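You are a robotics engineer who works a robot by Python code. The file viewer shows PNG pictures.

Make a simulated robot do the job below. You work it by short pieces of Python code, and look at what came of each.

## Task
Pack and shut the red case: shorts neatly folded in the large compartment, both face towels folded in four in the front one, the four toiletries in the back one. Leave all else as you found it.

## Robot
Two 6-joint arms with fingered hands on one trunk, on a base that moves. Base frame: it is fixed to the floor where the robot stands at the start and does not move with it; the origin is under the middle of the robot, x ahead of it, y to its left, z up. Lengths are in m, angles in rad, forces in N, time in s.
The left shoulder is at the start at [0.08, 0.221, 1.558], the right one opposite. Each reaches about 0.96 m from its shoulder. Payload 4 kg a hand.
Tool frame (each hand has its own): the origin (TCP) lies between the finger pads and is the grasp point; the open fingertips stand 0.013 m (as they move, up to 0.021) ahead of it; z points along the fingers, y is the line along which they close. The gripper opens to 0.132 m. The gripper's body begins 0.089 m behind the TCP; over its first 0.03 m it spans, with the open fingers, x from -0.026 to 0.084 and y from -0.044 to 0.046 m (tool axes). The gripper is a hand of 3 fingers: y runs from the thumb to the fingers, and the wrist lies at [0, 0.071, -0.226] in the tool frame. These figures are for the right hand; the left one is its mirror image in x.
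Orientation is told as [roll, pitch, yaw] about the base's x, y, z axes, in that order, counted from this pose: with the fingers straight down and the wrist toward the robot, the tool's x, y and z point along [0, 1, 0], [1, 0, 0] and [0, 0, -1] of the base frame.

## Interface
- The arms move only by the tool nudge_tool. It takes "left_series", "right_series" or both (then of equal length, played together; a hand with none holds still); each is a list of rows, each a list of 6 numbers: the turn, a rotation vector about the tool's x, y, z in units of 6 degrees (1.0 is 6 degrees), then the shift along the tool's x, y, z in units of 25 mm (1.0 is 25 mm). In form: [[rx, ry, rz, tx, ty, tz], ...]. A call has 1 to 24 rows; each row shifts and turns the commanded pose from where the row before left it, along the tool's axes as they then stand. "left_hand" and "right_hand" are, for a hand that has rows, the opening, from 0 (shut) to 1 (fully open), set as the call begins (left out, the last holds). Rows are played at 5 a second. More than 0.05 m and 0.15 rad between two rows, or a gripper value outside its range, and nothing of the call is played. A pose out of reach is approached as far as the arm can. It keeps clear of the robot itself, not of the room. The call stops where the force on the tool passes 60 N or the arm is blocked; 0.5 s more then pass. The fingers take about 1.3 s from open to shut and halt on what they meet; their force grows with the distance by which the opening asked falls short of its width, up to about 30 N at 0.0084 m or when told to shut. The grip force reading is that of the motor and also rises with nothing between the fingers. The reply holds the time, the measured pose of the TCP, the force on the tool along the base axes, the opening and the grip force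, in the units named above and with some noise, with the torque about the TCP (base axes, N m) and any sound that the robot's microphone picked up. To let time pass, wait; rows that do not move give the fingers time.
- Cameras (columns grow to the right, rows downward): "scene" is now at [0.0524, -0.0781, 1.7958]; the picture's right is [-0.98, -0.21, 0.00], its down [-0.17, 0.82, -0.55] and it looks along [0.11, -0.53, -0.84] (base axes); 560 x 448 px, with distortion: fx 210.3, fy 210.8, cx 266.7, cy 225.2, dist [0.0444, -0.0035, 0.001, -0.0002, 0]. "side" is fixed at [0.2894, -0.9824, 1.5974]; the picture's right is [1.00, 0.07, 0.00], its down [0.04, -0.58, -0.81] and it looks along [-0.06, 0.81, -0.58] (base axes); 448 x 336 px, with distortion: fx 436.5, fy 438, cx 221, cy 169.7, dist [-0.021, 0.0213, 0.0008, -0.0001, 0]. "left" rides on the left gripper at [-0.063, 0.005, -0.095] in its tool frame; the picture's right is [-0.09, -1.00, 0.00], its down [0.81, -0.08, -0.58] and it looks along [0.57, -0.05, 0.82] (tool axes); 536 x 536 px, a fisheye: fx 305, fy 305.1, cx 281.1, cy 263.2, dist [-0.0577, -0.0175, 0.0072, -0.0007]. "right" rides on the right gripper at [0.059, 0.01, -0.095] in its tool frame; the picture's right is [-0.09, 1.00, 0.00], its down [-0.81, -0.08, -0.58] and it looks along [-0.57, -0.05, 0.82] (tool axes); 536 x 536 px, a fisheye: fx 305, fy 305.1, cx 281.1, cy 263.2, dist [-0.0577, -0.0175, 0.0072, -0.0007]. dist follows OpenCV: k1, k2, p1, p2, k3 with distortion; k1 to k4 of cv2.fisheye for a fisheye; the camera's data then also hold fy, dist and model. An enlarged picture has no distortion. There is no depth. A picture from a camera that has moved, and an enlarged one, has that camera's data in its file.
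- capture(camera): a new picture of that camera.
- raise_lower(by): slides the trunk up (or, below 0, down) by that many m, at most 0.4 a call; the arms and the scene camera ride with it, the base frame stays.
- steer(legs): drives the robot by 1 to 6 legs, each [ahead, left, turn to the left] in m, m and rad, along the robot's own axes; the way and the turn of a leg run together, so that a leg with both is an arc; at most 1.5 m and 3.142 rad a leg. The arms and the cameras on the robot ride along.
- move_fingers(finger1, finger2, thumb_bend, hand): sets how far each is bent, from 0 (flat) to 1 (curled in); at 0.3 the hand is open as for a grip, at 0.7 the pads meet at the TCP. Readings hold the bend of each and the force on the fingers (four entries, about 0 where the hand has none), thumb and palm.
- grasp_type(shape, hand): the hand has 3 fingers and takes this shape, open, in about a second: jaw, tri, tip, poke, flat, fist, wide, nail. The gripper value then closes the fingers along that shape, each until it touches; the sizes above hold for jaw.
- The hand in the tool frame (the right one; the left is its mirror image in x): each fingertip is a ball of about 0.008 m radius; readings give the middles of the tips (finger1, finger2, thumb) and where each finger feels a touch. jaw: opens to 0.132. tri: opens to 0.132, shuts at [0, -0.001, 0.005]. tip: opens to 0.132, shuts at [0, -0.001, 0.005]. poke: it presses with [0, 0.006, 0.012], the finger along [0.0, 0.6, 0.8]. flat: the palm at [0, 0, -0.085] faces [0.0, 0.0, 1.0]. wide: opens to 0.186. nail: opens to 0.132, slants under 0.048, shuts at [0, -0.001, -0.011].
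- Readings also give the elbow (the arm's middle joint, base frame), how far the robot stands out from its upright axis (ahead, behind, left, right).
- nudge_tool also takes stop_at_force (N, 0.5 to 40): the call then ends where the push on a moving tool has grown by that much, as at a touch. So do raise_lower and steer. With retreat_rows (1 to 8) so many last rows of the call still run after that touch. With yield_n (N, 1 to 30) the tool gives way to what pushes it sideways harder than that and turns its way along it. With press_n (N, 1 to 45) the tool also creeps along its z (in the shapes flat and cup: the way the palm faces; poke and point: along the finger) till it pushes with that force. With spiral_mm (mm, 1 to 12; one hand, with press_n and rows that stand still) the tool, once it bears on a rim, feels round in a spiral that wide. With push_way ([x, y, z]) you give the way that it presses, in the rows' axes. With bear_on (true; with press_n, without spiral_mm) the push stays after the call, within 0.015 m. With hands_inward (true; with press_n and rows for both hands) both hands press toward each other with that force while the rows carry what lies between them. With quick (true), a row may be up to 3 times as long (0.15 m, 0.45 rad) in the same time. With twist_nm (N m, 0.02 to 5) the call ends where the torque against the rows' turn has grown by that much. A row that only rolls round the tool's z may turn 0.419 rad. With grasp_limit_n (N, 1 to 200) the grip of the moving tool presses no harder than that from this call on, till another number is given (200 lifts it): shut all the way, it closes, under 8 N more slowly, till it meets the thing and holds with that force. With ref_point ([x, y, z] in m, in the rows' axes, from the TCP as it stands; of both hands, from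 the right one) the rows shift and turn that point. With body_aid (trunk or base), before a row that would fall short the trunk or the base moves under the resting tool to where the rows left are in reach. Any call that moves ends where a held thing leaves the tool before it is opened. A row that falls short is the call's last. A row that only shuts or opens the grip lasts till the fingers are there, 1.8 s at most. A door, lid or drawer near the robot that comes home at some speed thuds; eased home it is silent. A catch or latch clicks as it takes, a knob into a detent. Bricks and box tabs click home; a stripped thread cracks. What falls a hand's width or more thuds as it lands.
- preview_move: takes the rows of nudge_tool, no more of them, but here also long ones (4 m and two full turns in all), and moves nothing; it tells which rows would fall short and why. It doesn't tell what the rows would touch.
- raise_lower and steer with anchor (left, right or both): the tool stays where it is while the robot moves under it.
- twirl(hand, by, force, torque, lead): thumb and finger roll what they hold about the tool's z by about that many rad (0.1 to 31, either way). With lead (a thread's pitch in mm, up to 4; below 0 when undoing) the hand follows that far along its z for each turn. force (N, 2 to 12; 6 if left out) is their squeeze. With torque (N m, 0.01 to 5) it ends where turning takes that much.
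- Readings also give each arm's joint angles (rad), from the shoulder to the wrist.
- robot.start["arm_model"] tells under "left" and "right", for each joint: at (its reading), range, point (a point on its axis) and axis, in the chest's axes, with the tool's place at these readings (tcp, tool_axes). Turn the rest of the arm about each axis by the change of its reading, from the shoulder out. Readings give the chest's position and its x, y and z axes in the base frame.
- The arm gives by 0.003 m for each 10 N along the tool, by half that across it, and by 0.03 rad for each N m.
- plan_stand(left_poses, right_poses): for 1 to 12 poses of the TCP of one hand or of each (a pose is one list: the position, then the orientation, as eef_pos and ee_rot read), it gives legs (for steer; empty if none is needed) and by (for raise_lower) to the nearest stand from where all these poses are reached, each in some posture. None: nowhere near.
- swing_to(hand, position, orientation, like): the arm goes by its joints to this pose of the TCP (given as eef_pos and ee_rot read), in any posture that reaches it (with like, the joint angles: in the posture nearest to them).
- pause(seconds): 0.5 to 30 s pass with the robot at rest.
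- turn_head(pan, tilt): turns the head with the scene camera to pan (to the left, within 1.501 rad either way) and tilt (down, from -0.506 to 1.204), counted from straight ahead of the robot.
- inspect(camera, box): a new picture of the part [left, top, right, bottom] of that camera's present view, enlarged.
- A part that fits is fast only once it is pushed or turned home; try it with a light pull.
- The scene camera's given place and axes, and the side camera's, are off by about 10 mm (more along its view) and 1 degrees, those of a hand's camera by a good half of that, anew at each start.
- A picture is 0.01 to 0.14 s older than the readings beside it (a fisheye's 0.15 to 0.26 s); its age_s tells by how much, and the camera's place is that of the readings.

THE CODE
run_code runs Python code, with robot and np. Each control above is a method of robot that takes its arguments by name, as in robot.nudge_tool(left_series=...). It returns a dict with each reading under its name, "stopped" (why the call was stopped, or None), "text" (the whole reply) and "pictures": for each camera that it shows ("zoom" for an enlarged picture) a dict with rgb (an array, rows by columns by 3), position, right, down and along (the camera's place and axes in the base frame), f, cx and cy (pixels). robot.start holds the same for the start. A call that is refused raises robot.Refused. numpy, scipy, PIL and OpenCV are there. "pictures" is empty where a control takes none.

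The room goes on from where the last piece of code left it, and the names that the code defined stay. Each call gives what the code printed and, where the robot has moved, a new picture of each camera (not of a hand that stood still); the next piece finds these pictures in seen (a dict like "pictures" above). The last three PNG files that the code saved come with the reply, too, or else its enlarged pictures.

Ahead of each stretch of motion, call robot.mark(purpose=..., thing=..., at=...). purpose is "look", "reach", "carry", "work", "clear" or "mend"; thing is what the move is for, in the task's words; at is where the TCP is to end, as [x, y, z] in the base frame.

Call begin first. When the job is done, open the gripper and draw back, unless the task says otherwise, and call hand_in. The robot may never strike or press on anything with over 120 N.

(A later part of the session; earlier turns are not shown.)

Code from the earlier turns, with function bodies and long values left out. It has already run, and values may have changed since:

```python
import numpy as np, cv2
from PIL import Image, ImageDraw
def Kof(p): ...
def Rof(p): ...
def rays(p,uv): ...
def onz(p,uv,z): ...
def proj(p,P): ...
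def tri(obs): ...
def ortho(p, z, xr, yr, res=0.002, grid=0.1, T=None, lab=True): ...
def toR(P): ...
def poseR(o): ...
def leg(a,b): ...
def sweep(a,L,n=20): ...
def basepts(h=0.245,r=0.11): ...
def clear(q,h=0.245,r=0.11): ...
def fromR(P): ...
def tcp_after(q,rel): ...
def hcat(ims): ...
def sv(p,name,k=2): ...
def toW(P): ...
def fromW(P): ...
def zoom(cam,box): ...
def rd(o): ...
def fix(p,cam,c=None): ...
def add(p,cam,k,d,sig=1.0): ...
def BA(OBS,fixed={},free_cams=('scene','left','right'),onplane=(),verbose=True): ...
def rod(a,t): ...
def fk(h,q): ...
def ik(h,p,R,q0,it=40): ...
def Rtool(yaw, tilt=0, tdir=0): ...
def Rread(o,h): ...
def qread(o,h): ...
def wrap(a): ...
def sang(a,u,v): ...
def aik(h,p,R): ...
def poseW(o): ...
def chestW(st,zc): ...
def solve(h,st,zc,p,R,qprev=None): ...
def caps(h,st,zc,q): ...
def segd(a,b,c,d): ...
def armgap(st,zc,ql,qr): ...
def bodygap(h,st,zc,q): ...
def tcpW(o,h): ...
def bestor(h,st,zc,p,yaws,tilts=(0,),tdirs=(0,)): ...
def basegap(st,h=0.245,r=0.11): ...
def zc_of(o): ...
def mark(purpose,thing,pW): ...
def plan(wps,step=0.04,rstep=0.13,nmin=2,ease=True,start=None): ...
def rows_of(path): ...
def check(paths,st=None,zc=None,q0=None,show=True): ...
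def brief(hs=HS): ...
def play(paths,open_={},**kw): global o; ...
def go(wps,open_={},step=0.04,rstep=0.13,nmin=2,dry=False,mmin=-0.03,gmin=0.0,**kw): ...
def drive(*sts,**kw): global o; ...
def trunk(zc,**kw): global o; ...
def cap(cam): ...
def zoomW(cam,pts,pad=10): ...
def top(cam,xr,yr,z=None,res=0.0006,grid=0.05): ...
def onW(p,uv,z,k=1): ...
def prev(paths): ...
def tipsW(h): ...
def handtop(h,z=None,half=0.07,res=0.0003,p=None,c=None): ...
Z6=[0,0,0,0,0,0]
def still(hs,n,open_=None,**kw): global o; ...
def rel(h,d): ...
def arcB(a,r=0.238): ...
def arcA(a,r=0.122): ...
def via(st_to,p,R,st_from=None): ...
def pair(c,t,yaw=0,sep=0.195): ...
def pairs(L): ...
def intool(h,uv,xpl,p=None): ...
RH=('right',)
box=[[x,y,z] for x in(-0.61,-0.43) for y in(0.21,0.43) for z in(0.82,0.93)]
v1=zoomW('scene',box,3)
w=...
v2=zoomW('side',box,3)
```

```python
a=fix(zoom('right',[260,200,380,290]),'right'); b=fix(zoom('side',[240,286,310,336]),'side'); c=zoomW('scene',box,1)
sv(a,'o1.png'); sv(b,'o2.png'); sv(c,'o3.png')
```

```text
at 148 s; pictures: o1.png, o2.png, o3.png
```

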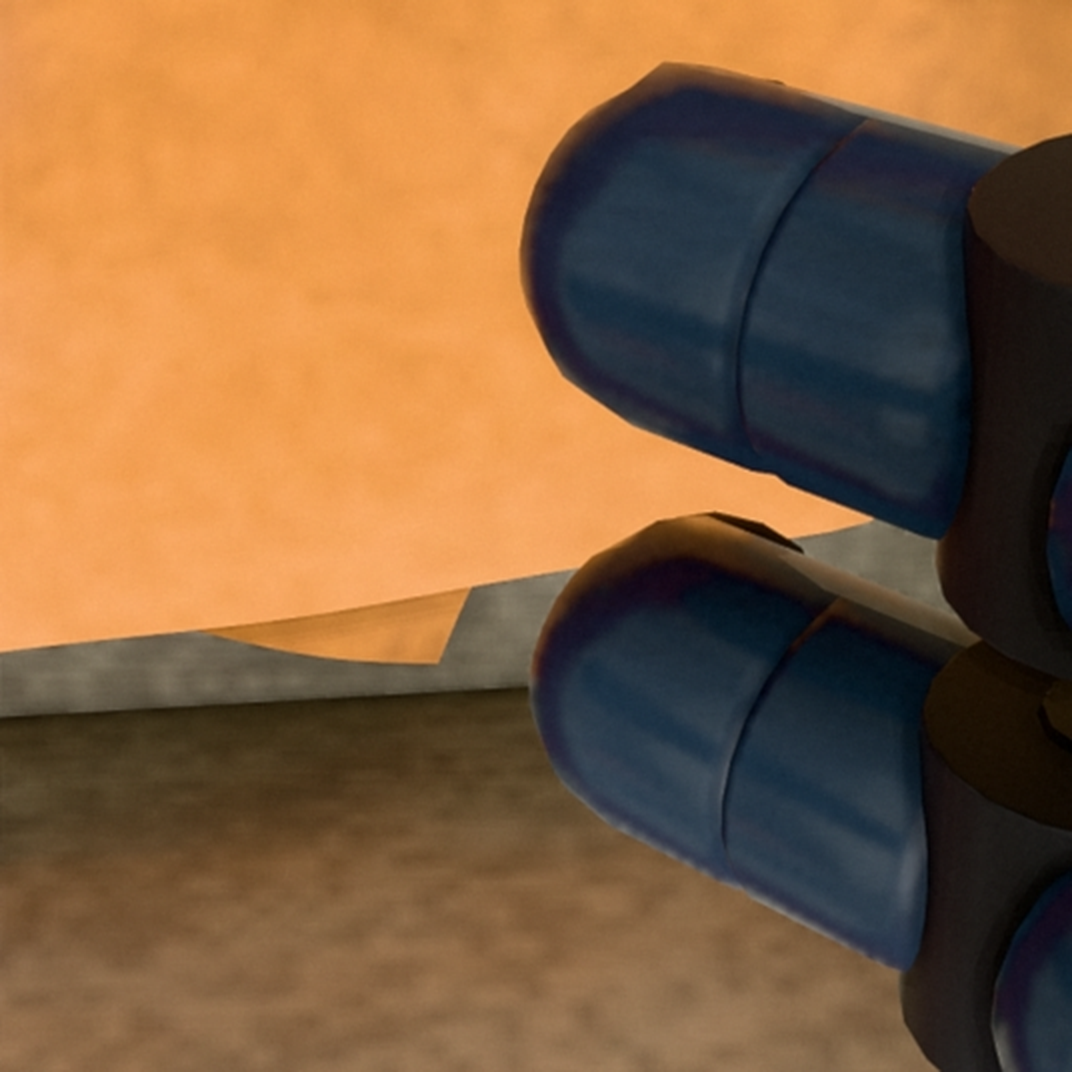

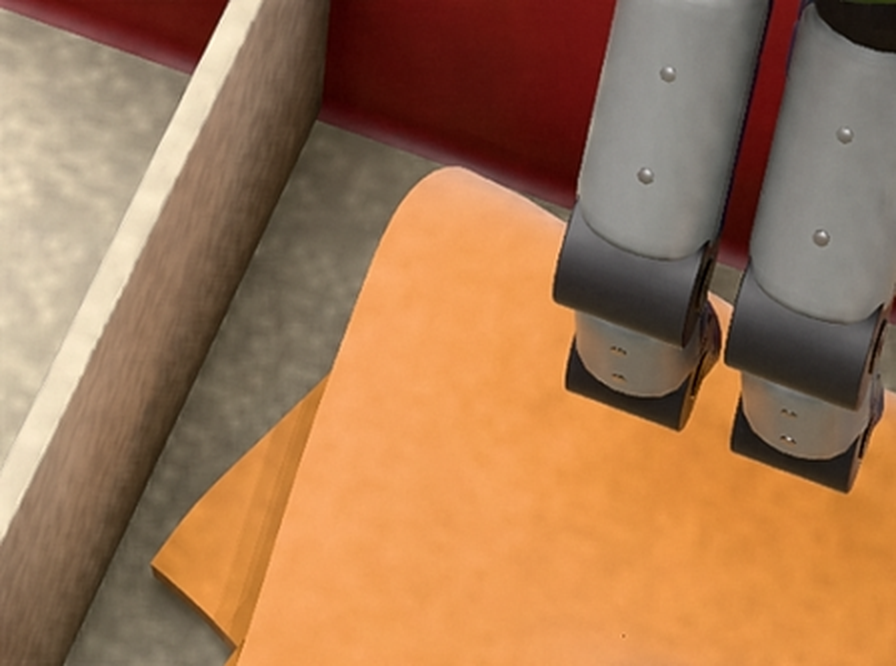

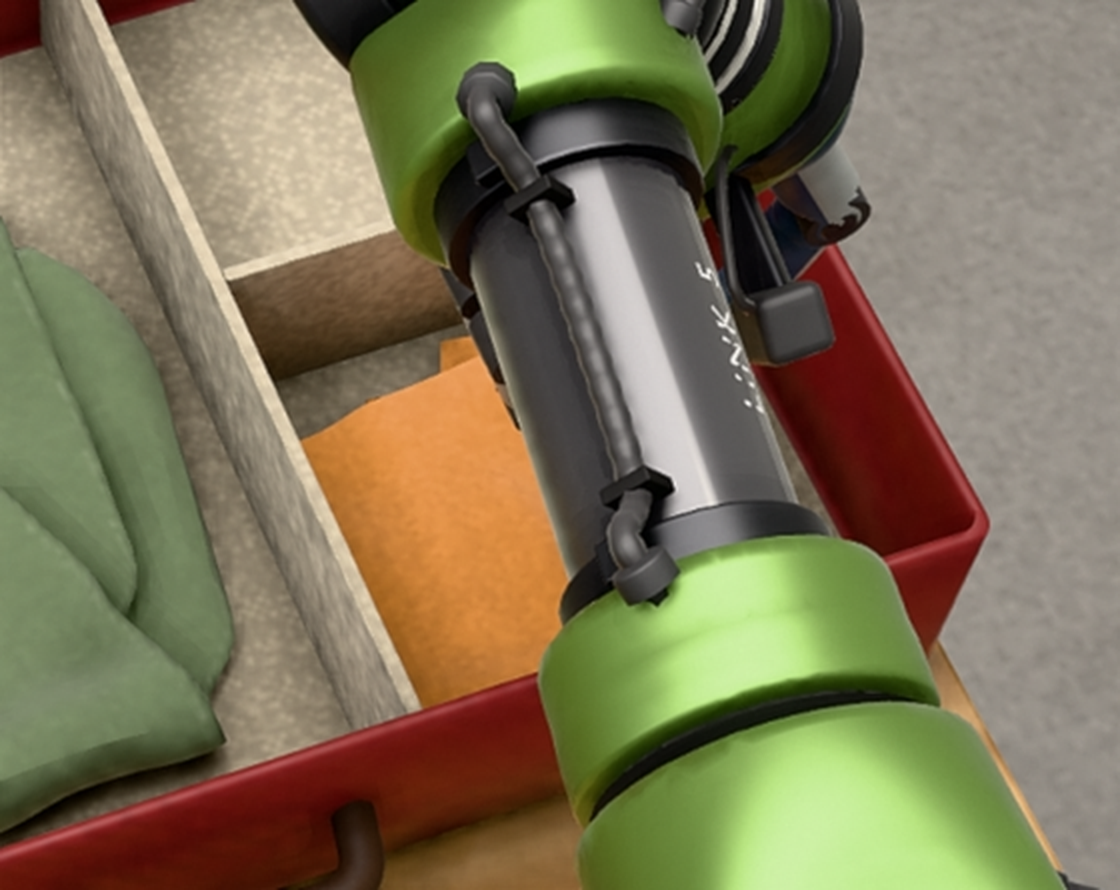

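```python
def k2(uv): return (np.array(uv,float)+0.5)/2-0.5
X1,e=tri([(a,k2([439,662])),(c,k2([441,341]))]); print('low corner',toW(X1),e)
X1,e=tri([(a,k2([439,662])),(b,k2([151,566]))]); print('low corner (side)',toW(X1),e)
print(onW(a,[[439,662]],0.83,2),onW(c,[[441,341]],0.83,2),onW(b,[[151,566]],0.83,2))
Rs=fix(seen['right'],'right')
for z in(0.835,0.845,0.855):
    print(z,'top far edge scene',onW(c,[[305,438],[358,408],[480,358]],z,2)[:,:2].round(3).tolist(),'right',onW(a,[[0,650],[470,587],[870,522]],z,2)[:,:2].round(3).tolist())
    print('   side',onW(b,[[455,167],[330,375],[240,650]],z,2)[:,:2].round(3).tolist(),'floor corner',onW(b,[[320,122]],0.823,2))
d=fix(zoom('right',[160,50,460,290]),'right'); sv(d,'o1.png')
```

```text
low corner [[-0.4471  0.3157  0.8314]] [0.0013273338566869733, 0.0013273338566869713]
low corner (side) [[-0.452   0.3169  0.8361]] [0.003110050415115747, 0.003110050415115756]
[[-0.4446  0.3155  0.83  ]] [[-0.4478  0.3158  0.83  ]] [[-0.4533  0.3155  0.83  ]]
0.835 top far edge scene [[-0.47, 0.374], [-0.465, 0.353], [-0.461, 0.308]] right [[-0.452, 0.272], [-0.457, 0.319], [-0.461, 0.356]]
   side [[-0.473, 0.227], [-0.468, 0.274], [-0.472, 0.327]] floor corner [[-0.4465  0.2183  0.823 ]]
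0.845 top far edge scene [[-0.476, 0.377], [-0.471, 0.356], [-0.467, 0.312]] right [[-0.459, 0.274], [-0.463, 0.318], [-0.467, 0.354]]
   side [[-0.475, 0.235], [-0.47, 0.281], [-0.474, 0.333]] floor corner [[-0.4465  0.2183  0.823 ]]
0.855 top far edge scene [[-0.481, 0.379], [-0.477, 0.359], [-0.473, 0.315]] right [[-0.466, 0.276], [-0.47, 0.318], [-0.474, 0.352]]
   side [[-0.477, 0.242], [-0.472, 0.288], [-0.476, 0.34]] floor corner [[-0.4465  0.2183  0.823 ]]
at 148 s; pictures: o1.png
```

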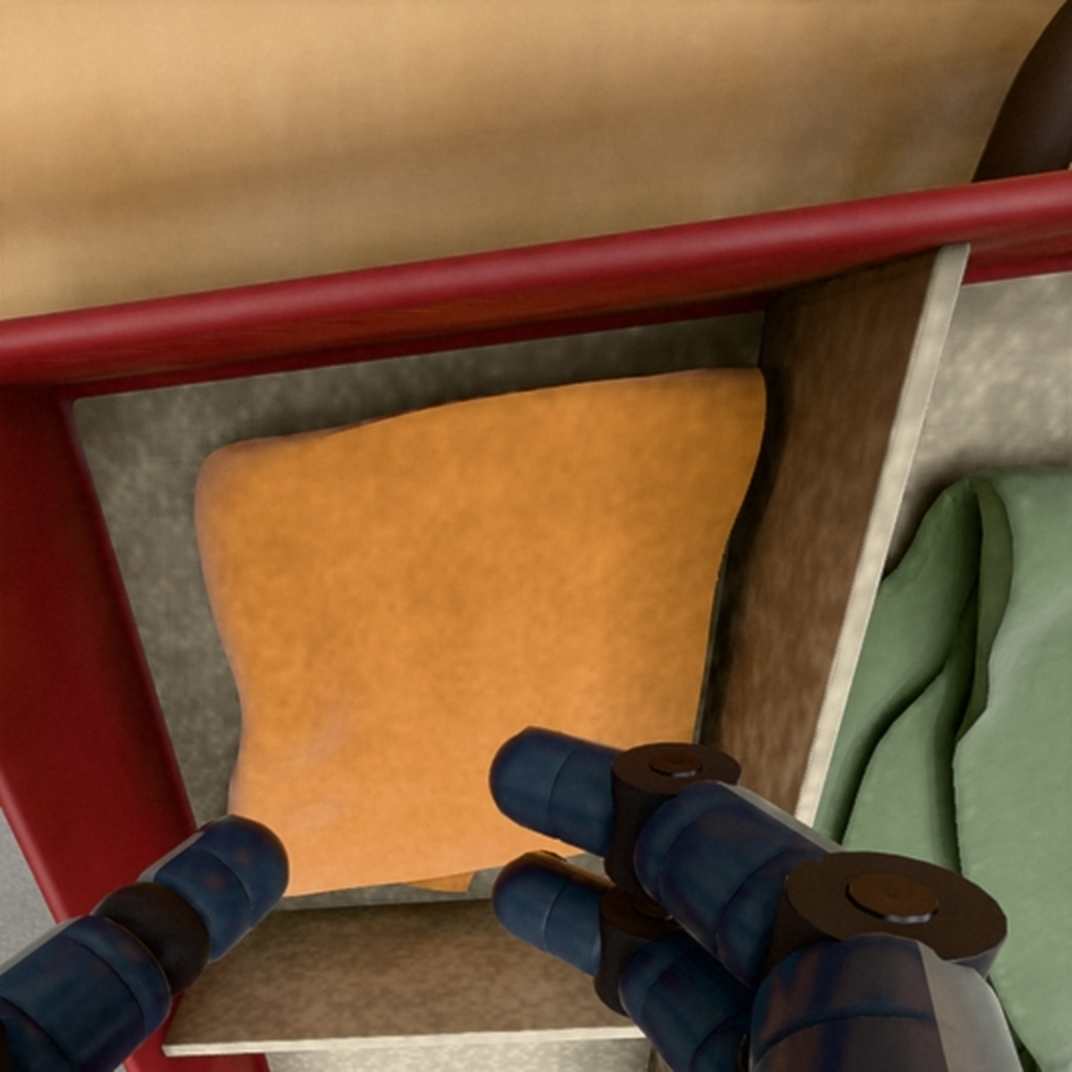

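```python
mark("mend","orange face towel",[-0.459,0.30,0.843])
o=robot.grasp_type(shape='poke',hand='right'); print(o['right_fingertips'],o['right_bend'])
RP=Rtool(90,4,0)
tip=np.array(o['right_fingertips'][2]); print(tip)
def at_tip(pt,R,tip): return np.array(pt,float)-R@tip
w={'right':[(at_tip([-0.48,0.303,0.925],RP,tip),RP),(at_tip([-0.459,0.305,0.90],RP,tip),RP)]}
print(prev(plan(w,0.02))); go(w,step=0.02)
handtop('right',0.831,0.07,0.0002,c=[-0.47,0.31]).save('o1.png')
for z in (0.86,0.845): print(solve('right',poseW(o),zc_of(o),at_tip([-0.459,0.305,z],RP,tip),RP)[1])
```

```text
[[0.0124, 0.0129, -0.0203], [-0.0124, 0.0132, -0.0203], [0.0002, 0.0256, -0.0115]] [0.75, 0.75, 0.7]
[ 0.0002  0.0256 -0.0115]
['every row is in reach']
rows 7 {'right': (np.float64(0.03), 6, np.float64(0.03))} armgap 0.316@0 body 0.068 jump 0.15 lowest link 1.06
right [-0.458   0.2798  0.8884] yaw 90 z [ 0.07  0.01 -1.  ] F [ 1.8  2.1 -0.1] w 0.0 g 0.2
-0.095472479999415
-0.14501208103088525
at 152 s; pictures: scene, right, side, o1.png
```

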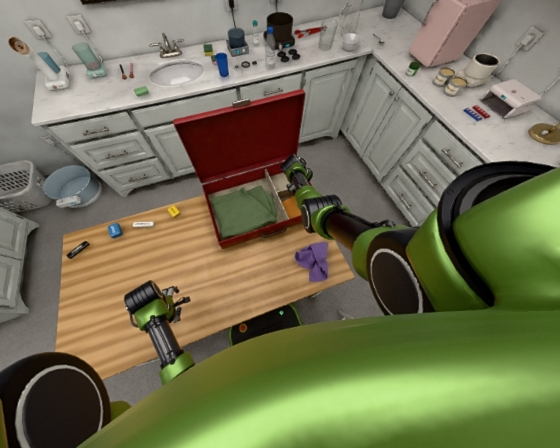

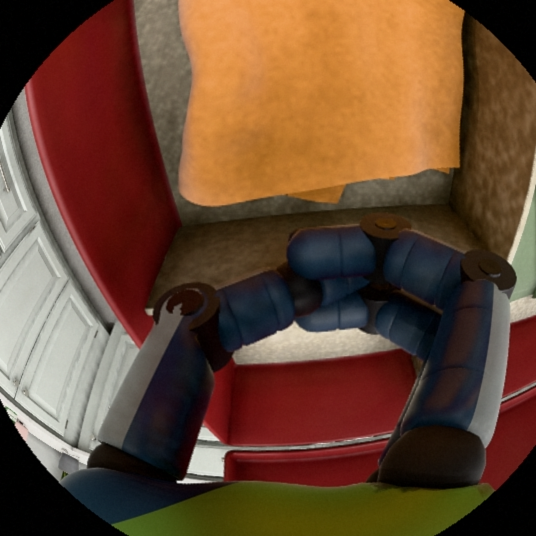

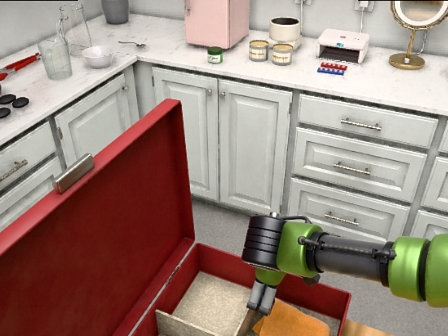

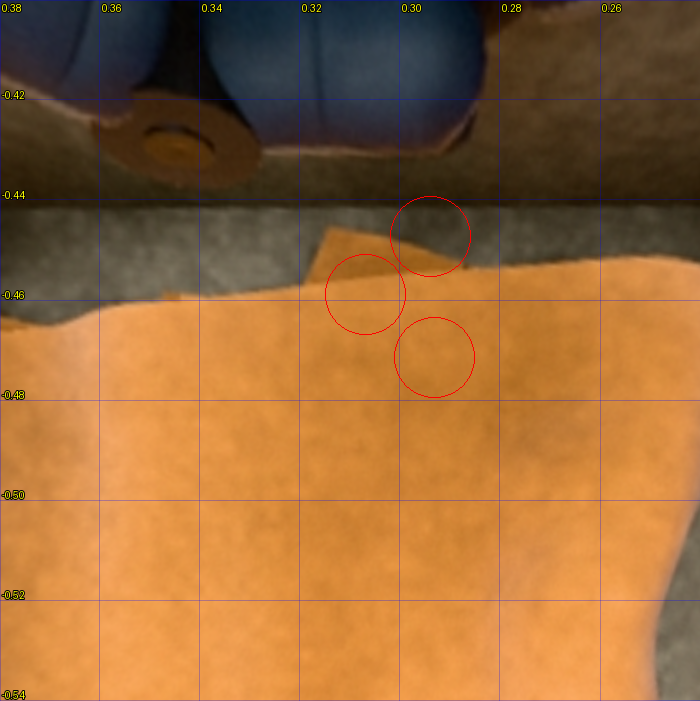

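```python
print(o['right_fingertips'],o['right_bend'],o['right_shape'],o['right_width'])
a2=fix(zoom('right',[170,110,480,260]),'right'); sv(a2,'o1.png')
b2=fix(zoom('side',[240,276,340,336]),'side'); sv(b2,'o2.png')
c2=zoomW('scene',box,1); sv(c2,'o3.png')
```

```text
[[0.012, 0.0134, -0.0229], [-0.0122, 0.0143, -0.0233], [0.0001, 0.0271, -0.0146]] [0.75, 0.75, 0.77] poke 0.0
at 152 s; pictures: o1.png, o2.png, o3.png
```

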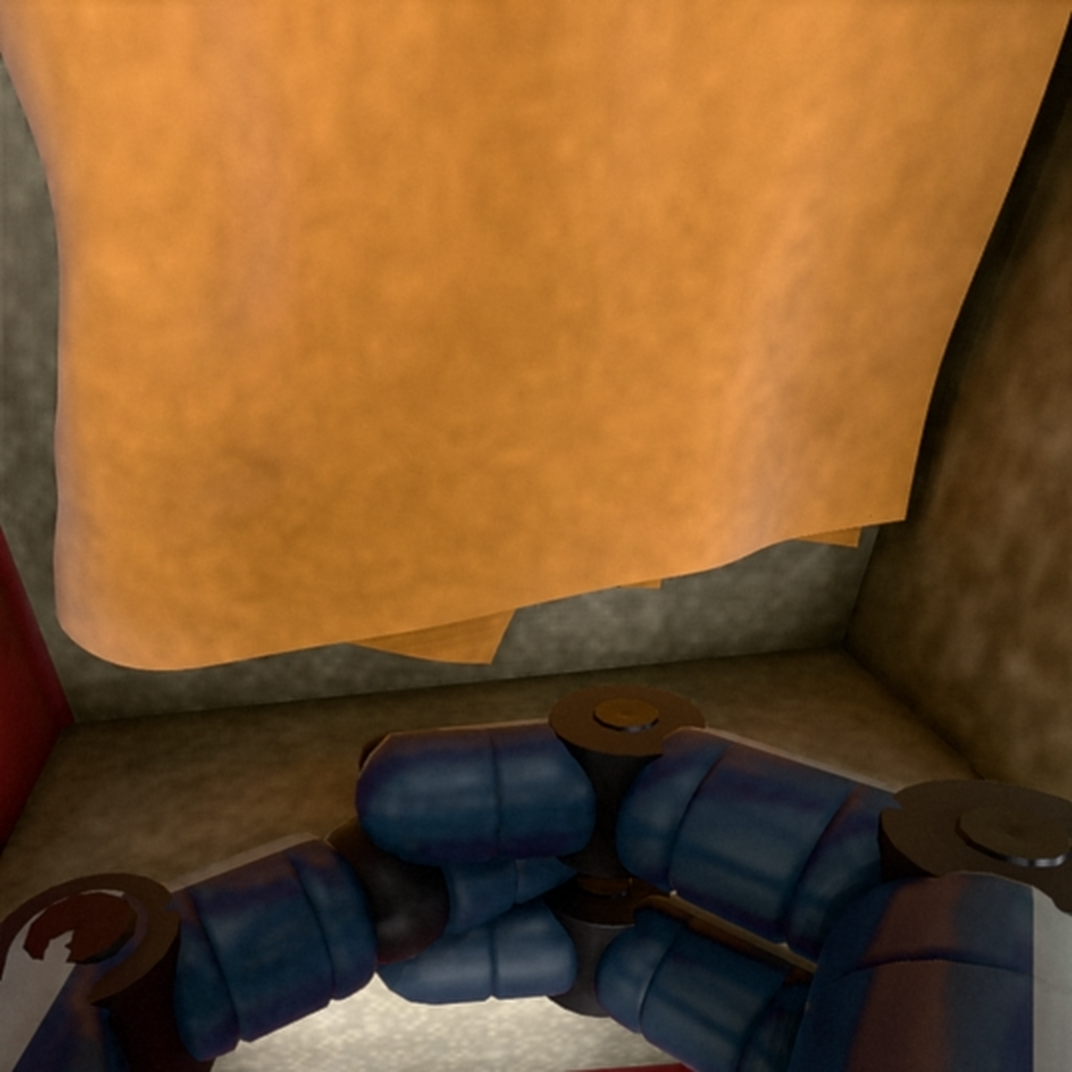

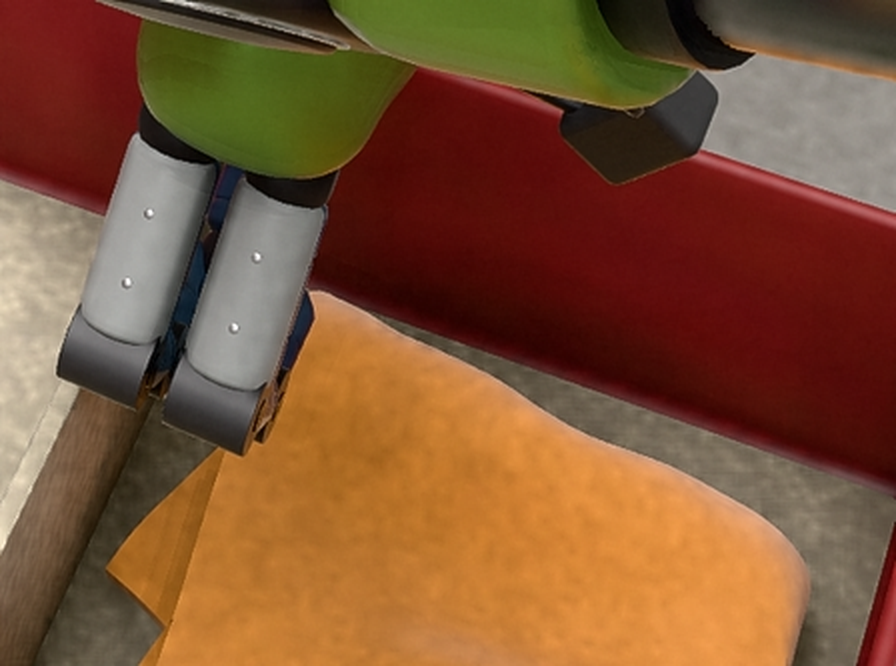

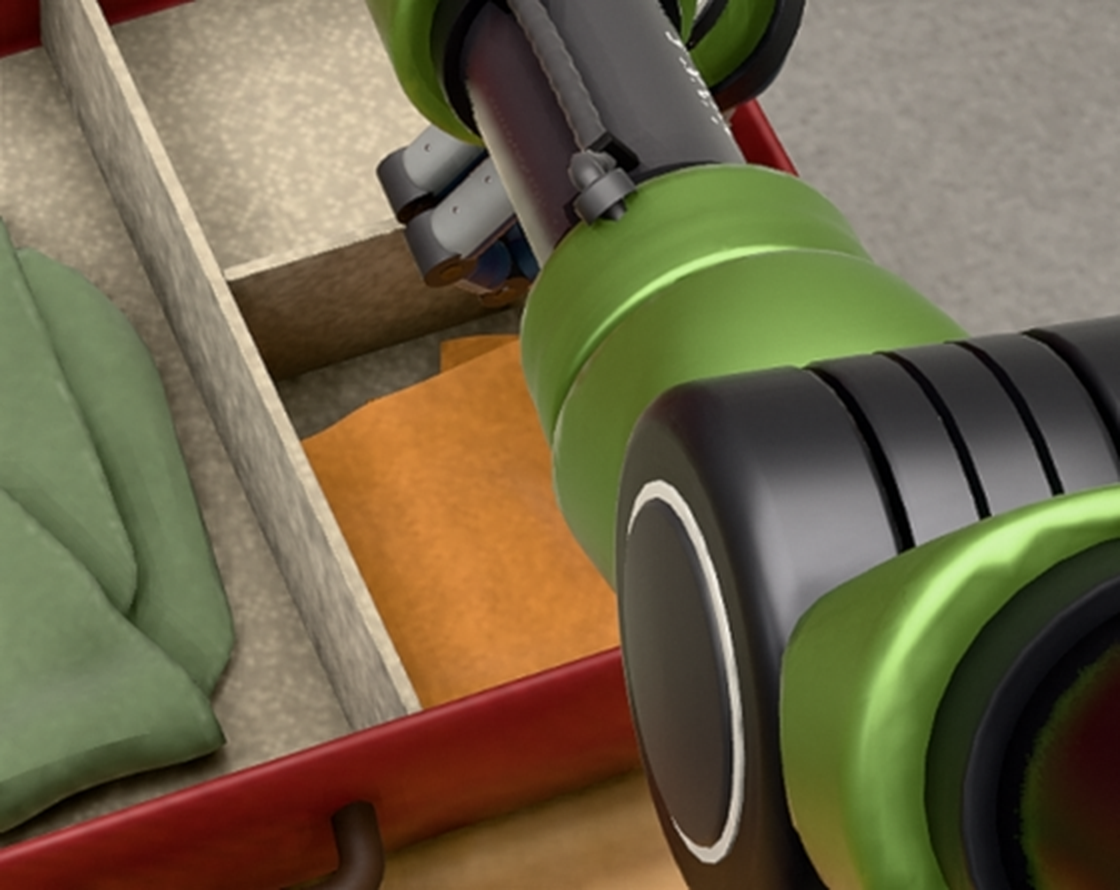

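```python
mark("mend","orange face towel",[-0.511,0.361,0.845])
go({'right':[([-0.47,0.29,0.915],RP),([-0.52,0.31,0.945],Rtool(80,5,0))]},step=0.03)
o=robot.grasp_type(shape='jaw',hand='right'); print(o['right_fingertips'])
RX=Rtool(-168)
w={'right':[([-0.52,0.32,0.945],Rtool(20,14,-10)),([-0.52,0.335,0.94],Rtool(-40,14,-10)),([-0.515,0.35,0.935],Rtool(-100,4,-10)),([-0.512,0.36,0.925],RX)]}
c=go(w,dry=True,rstep=0.145); print(np.round(c['M']['right'],2)); print(prev(plan(w,rstep=0.145)))
print(solve('right',poseW(o),zc_of(o),[-0.511,0.361,0.845],RX,c['q']['right']))
```

```text
rows 5 {'right': (np.float64(0.08), 0, np.float64(0.43))} armgap 0.315@4 body 0.067 jump 0.19 lowest link 1.07
right [-0.5205  0.3095  0.9458] yaw 80 z [ 0.09 -0.   -1.  ] F [ 2.   2.1 -0.3] w 0.0 g 0.1
[[0.0128, 0.0717, 0.0053], [-0.012, 0.0711, 0.0059], [-0.0004, -0.0712, 0.0057]]
rows 32 {'right': (np.float64(0.01), 11, np.float64(0.4))} armgap 0.315@31 body 0.064 jump 0.17 lowest link 1.10
[0.43 0.38 0.32 0.26 0.21 0.16 0.12 0.08 0.05 0.03 0.01 0.01 0.01 0.02 0.05 0.08 0.11 0.15 0.19 0.25 0.3  0.37 0.38 0.41 0.44 0.46 0.49 0.51 0.53 0.54 0.48
 0.4 ]
['every row is in reach']
(array([ 0.2135,  0.2486,  1.0457,  0.426 , -0.6899,  2.4742]), np.float64(0.2687180716867976))
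at 154 s; pictures: scene, right, side
```

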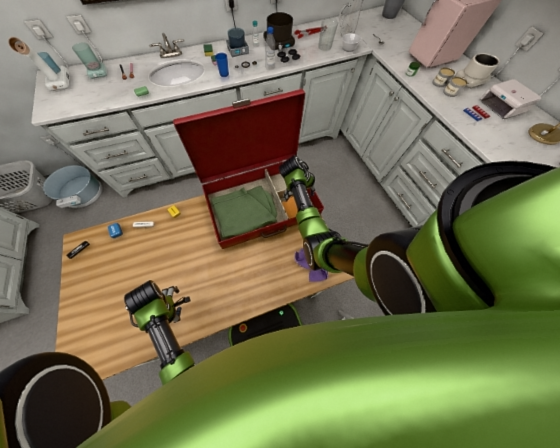

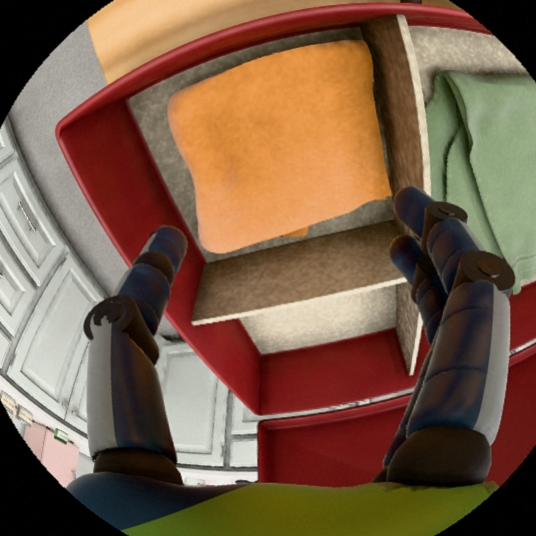

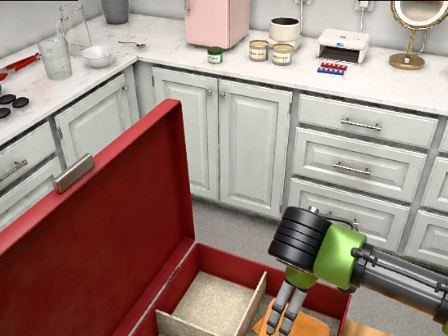

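```python
w={'right':[([-0.52,0.32,0.945],Rtool(20,16,-10)),([-0.51,0.325,0.94],Rtool(-40,15,-10)),([-0.495,0.335,0.935],Rtool(-95,4,-10))]}
go(w,{'right':0.04},rstep=0.145)
f1=zoomW('right',[[x,y,0.84] for x in(-0.53,-0.44) for y in(0.225,0.39)],5); sv(f1,'o1.png')
go({'right':[([-0.512,0.36,0.915],RX)]},rstep=0.145)
hcat([handtop('right',0.845,0.09,0.0003,c=[-0.52,0.32]),handtop('right',0.89,0.09,0.0003,c=[-0.52,0.33])]).save('o2.png')
```

```text
rows 23 {'right': (np.float64(0.03), 11, np.float64(0.26))} armgap 0.316@0 body 0.068 jump 0.14 lowest link 1.11
right [-0.4955  0.3348  0.9348] yaw -95 z [ 0.07 -0.02 -1.  ] F [-3.9 -2.   0.1] w 0.0395 g 0.0
rows 11 {'right': (np.float64(0.28), 0, np.float64(0.41))} armgap 0.315@10 body 0.064 jump 0.16 lowest link 1.09
right [-0.511   0.3606  0.9158] yaw -168 z [ 0. -0. -1.] F [-4.9 -2.9 -0.1] w 0.0395 g 0.0
at 162 s; pictures: scene, right, side, o1.png, o2.png
```

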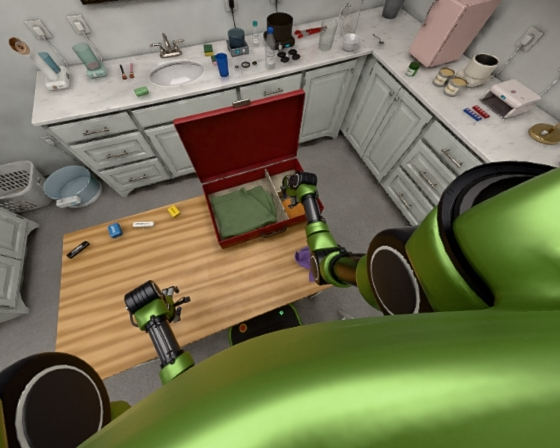

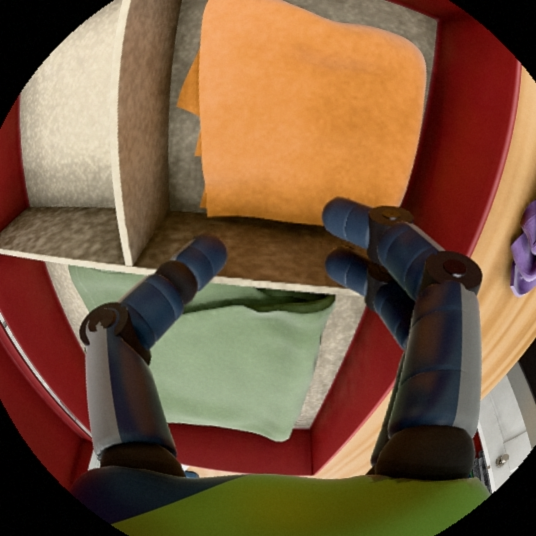

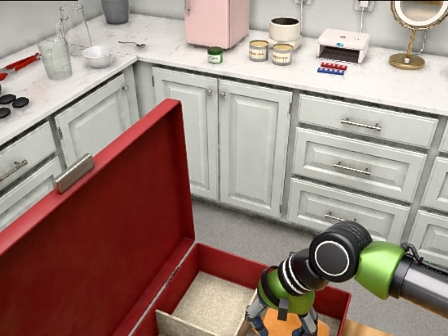

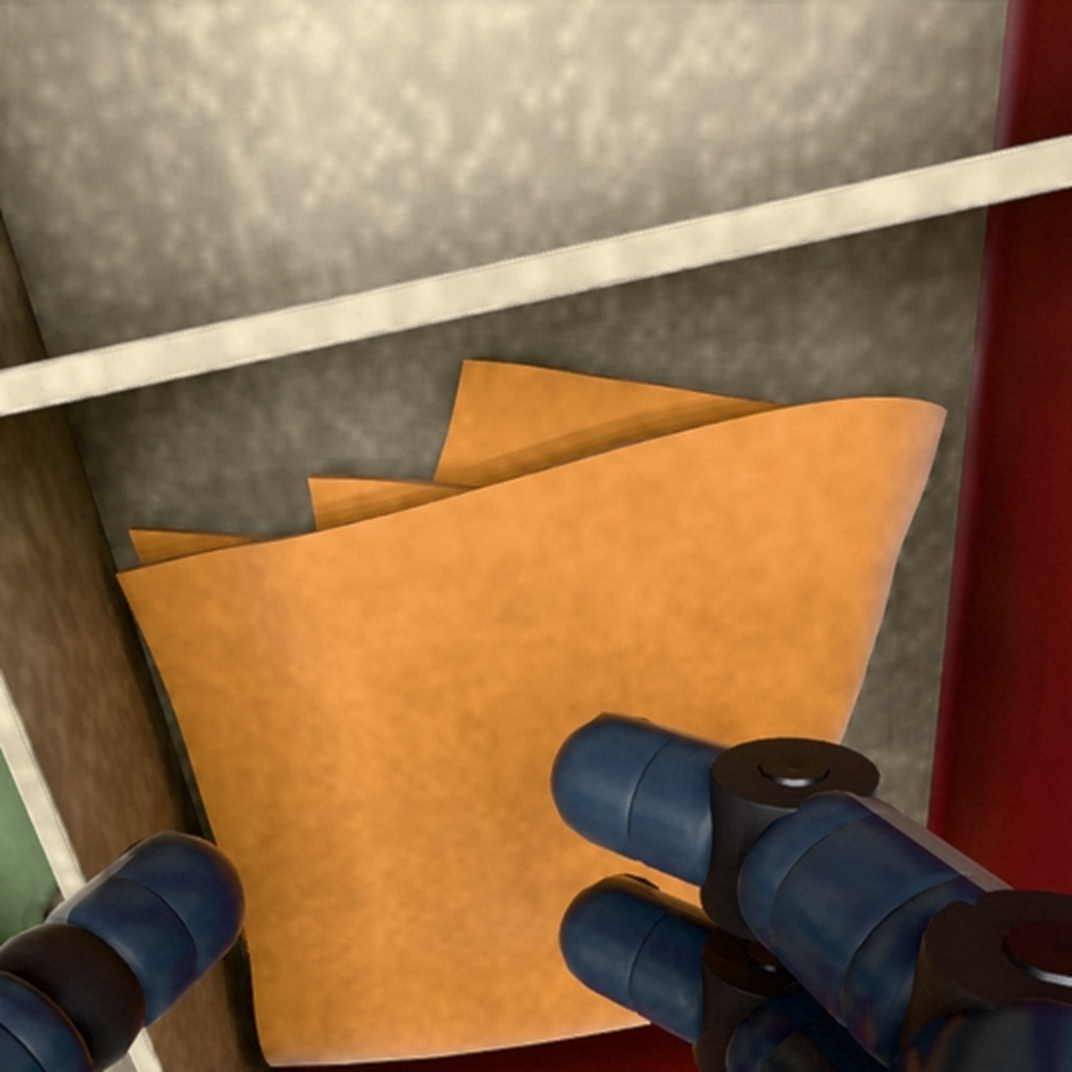

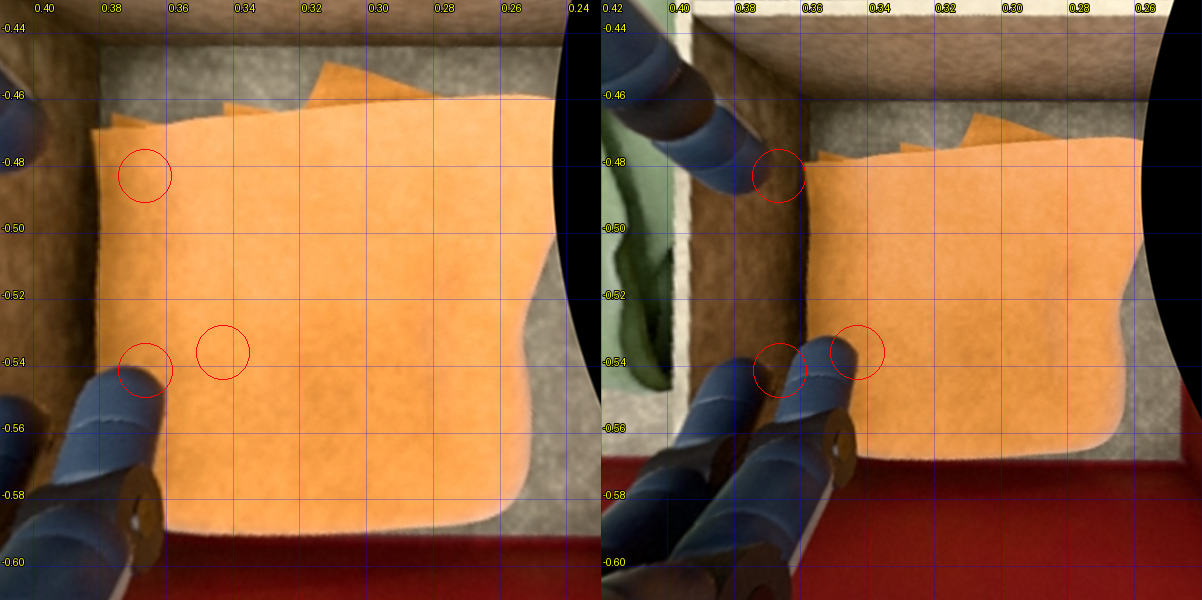

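```python
RX=Rtool(-169,4,-169)
go({'right':[([-0.511,0.3625,0.862],RX)]},step=0.014,stop_at_force=5)
if not o['stopped']:
    still(RH,7,press_n=6); brief(RH)
    i1=Image.fromarray(cap('right')['rgb'])
    o=robot.nudge_tool(right_series=[[0,0,0,0,0.11,0]]*5+[Z6],right_hand=0.0,press_n=6,grasp_limit_n=7.5); brief(RH); print(o['right_fingertips'])
    i1.save('o1.png')
```

```text
rows 6 {'right': (np.float64(0.3), 5, np.float64(0.3))} armgap 0.316@0 body 0.064 jump 0.06 lowest link 1.04
right [-0.5115  0.3623  0.8617] yaw -169 z [-0.07 -0.01 -1.  ] F [-0.1  0.3  0.5] w 0.0395 g 0.0
right [-0.5123  0.3626  0.8506] yaw -169 z [-0.07 -0.01 -1.  ] F [0.8 0.3 2.1] w 0.0398 g 0.0
right [-0.5257  0.3598  0.849 ] yaw -169 z [-0.07 -0.02 -1.  ] F [-1.2  0.8  7.3] w 0.001 g 0.1
[[0.0114, 0.013, 0.0066], [-0.0125, 0.0098, 0.0052], [-0.0002, -0.0117, 0.005]]
at 168 s; pictures: scene, right, side, o1.png
```

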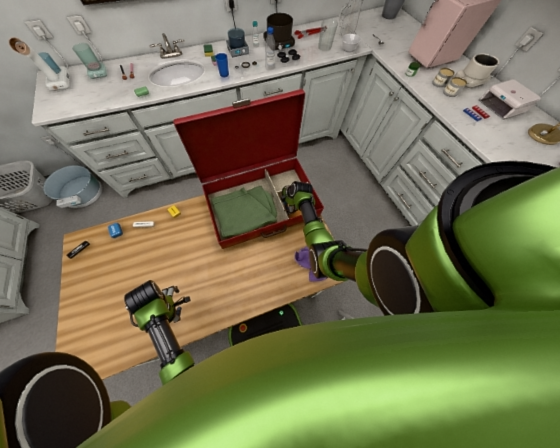

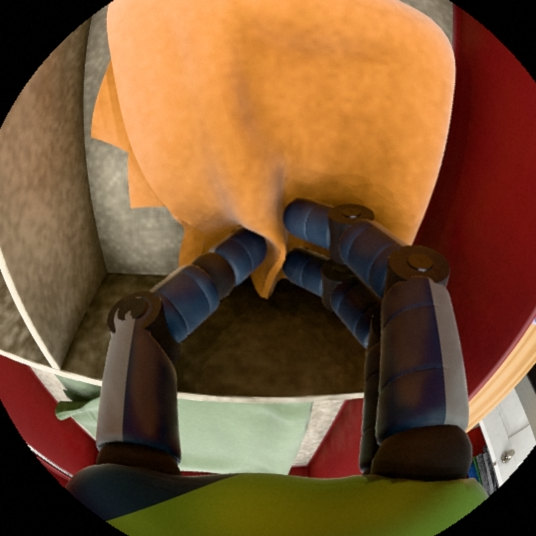

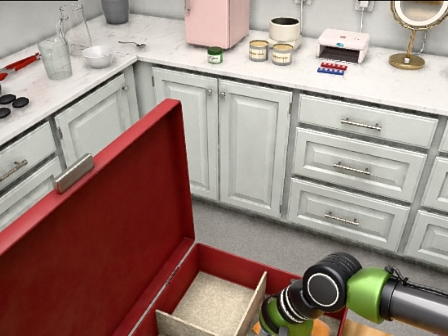

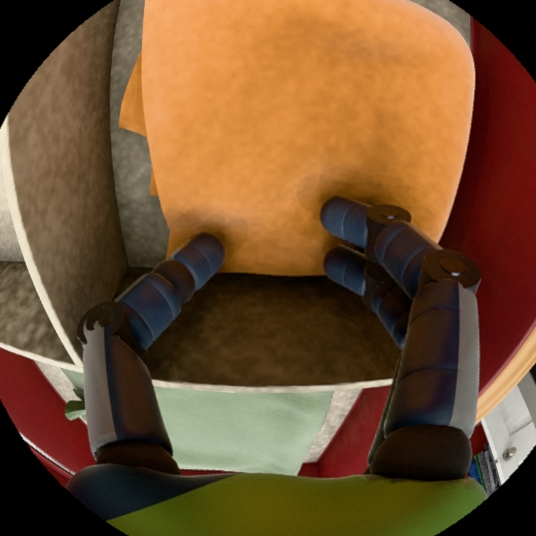

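```python
still(RH,3,0.0,press_n=5,grasp_limit_n=20); brief(RH); print(o['right_fingertips'])
go({'right':[([-0.526,0.35,0.87],RX),([-0.526,0.325,0.905],Rtool(-172,2,-169))]},step=0.014)
v1=zoomW('scene',box,3); v2=zoomW('side',box,3)
hcat([Image.fromarray(v['rgb']) for v in(v1,v2)]).save('o1.png')
```

```text
right [-0.526   0.3598  0.8487] yaw -169 z [-0.07 -0.01 -1.  ] F [-0.8  0.   4.6] w 0.0026 g 20.5
[[0.0123, 0.0097, 0.0034], [-0.0117, 0.0085, 0.0046], [-0.0005, -0.0094, 0.0042]]
rows 7 {'right': (np.float64(0.31), 0, np.float64(0.4))} armgap 0.316@0 body 0.066 jump 0.04 lowest link 1.03
right [-0.5261  0.3241  0.9033] yaw -172 z [-0.04 -0.01 -1.  ] F [-0.6  1.1 -0.4] w 0.0024 g 20.2
at 171 s; pictures: scene, right, side, o1.png
```

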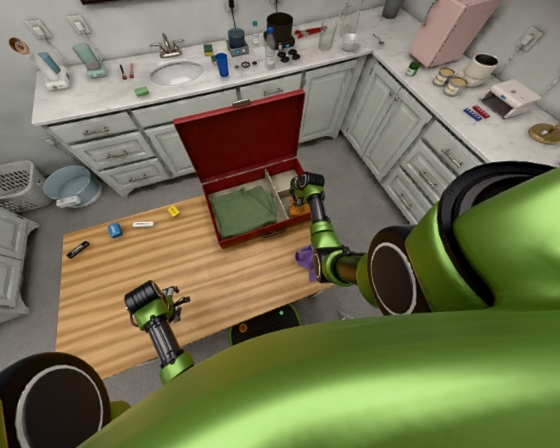

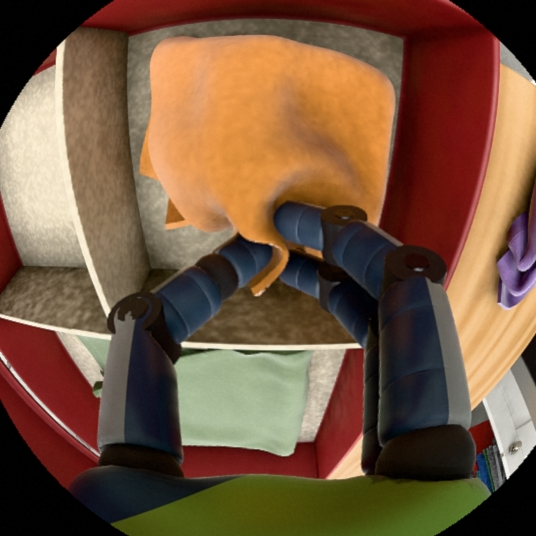

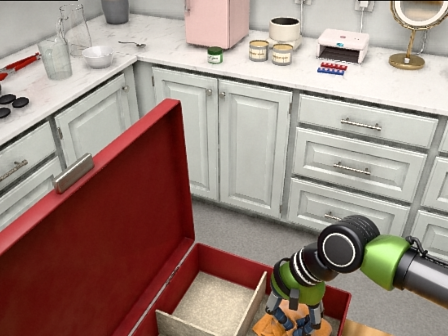

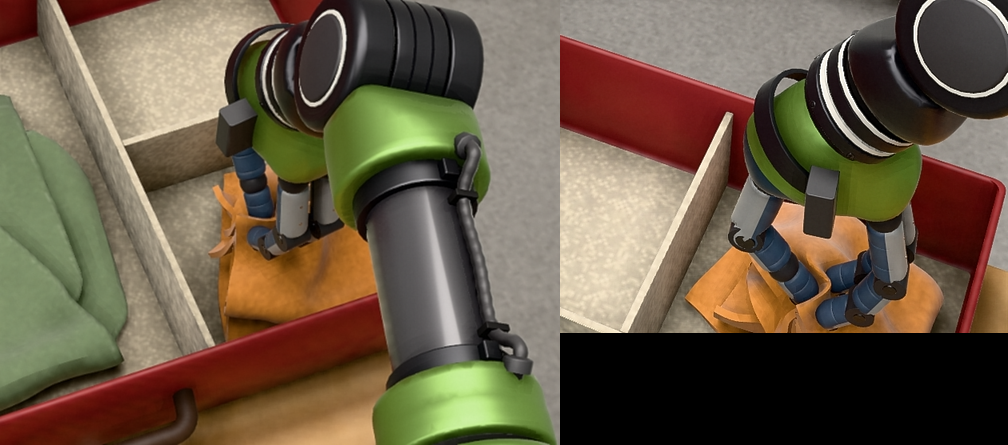

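```python
a=fix(zoom('right',[130,130,350,320]),'right'); sv(a,'o1.png')
bx=[[x,y,z] for x in(-0.6,-0.45) for y in(0.29,0.39) for z in(0.83,0.91)]
v1=zoomW('scene',bx,1); sv(v1,'o2.png'); v2=fix(zoom('side',[245,290,325,336]),'side'); sv(v2,'o3.png')
```

```text
at 171 s; pictures: o1.png, o2.png, o3.png
```

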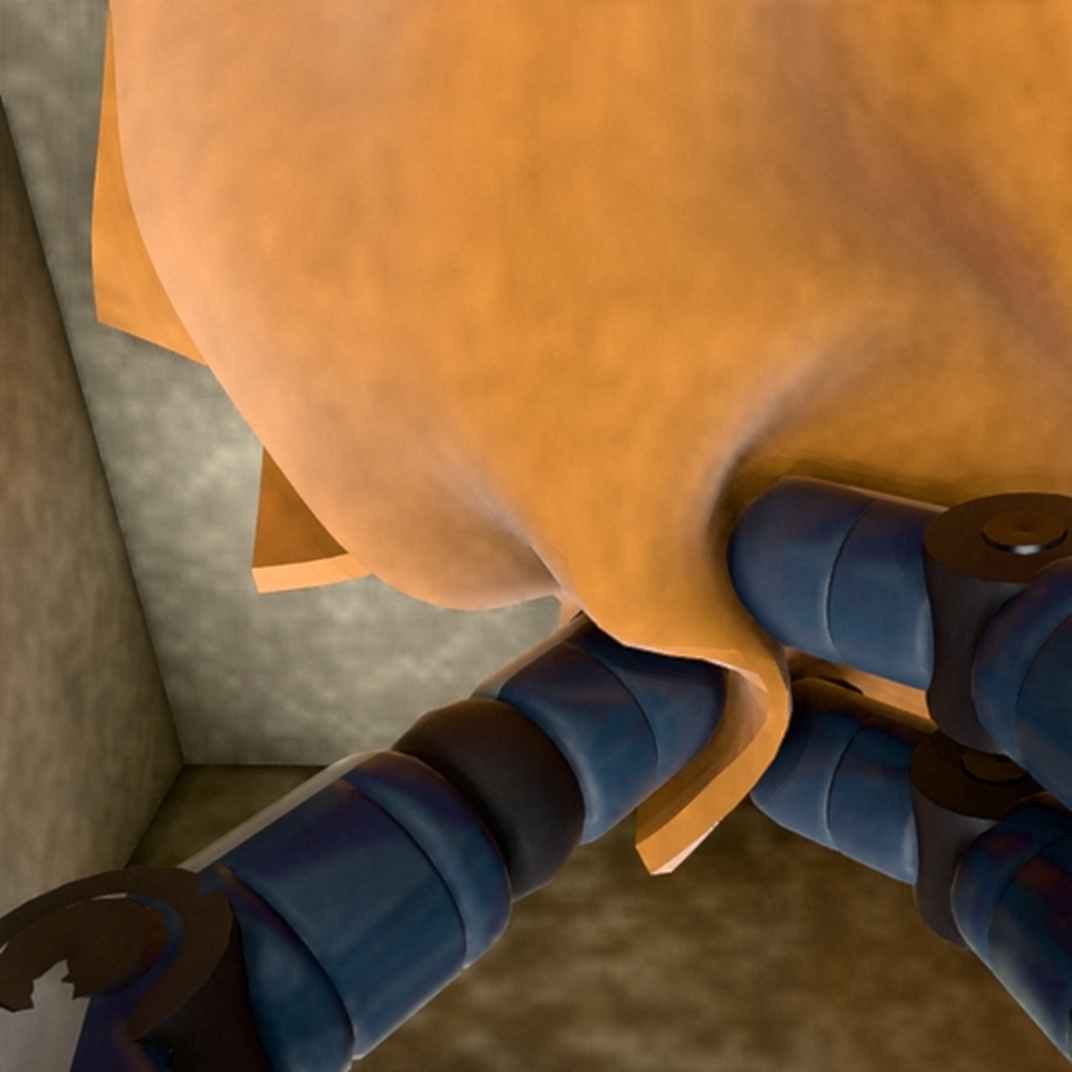

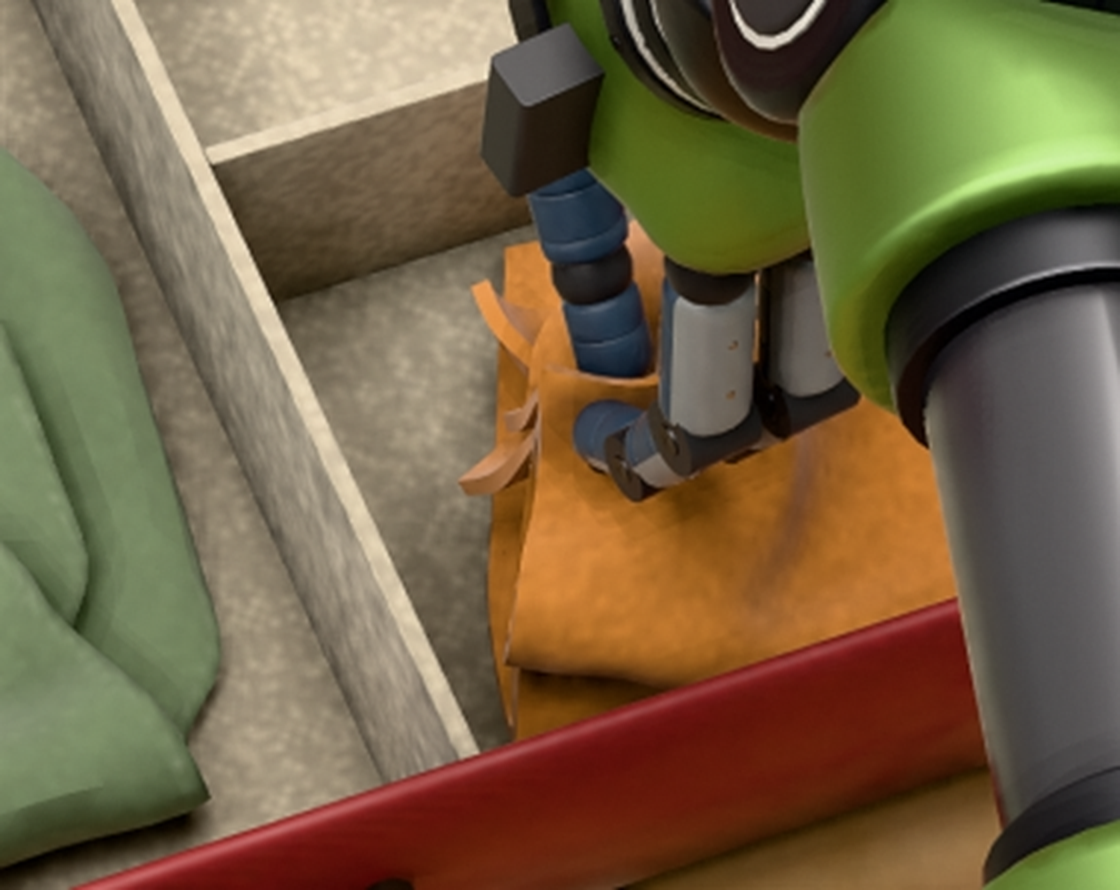

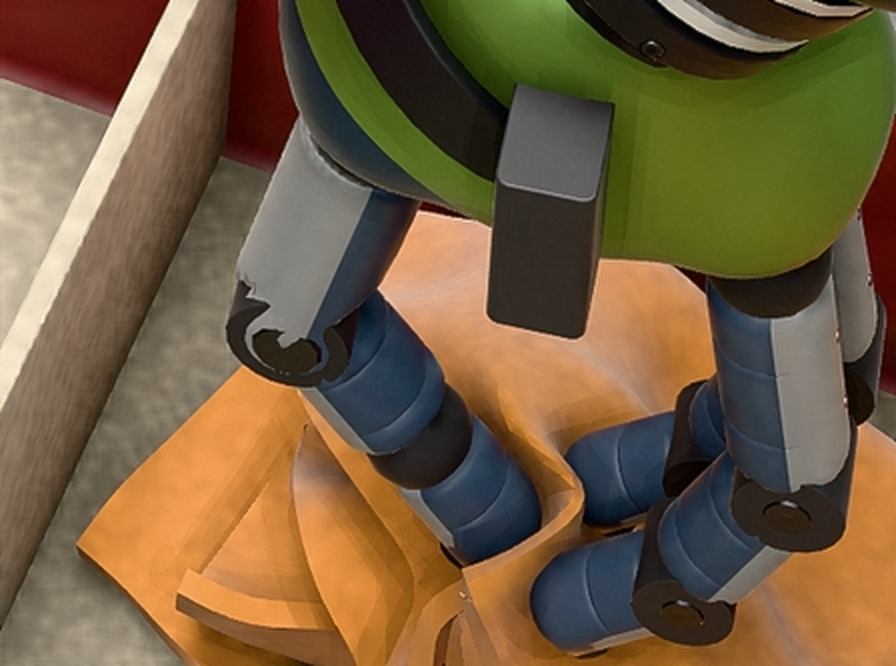

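```python
print('bottom outer edge',onW(v1,[[505,247],[497,400],[490,560],[497,660],[510,738]],0.831,2))
print(tri([(a,k2([255,578])),(v1,k2([478,286]))]), toW(tri([(a,k2([255,578])),(v1,k2([478,286]))])[0]))
print(onW(a,[[98,320]],0.831,2))
handtop('right',0.85,0.095,0.0003,c=[-0.523,0.305]).save('o1.png')
```

```text
bottom outer edge [[-0.4483  0.3164  0.831 ]
 [-0.4876  0.3348  0.831 ]
 [-0.5275  0.3531  0.831 ]
 [-0.5526  0.3618  0.831 ]
 [-0.5724  0.3668  0.831 ]]
(array([ 0.3213, -0.4789,  0.8568]), [0.0018994302692965904, 0.0018994302692966242]) [[-0.469   0.3355  0.8568]]
[[-0.4439  0.3122  0.831 ]]
at 171 s; pictures: o1.png
```

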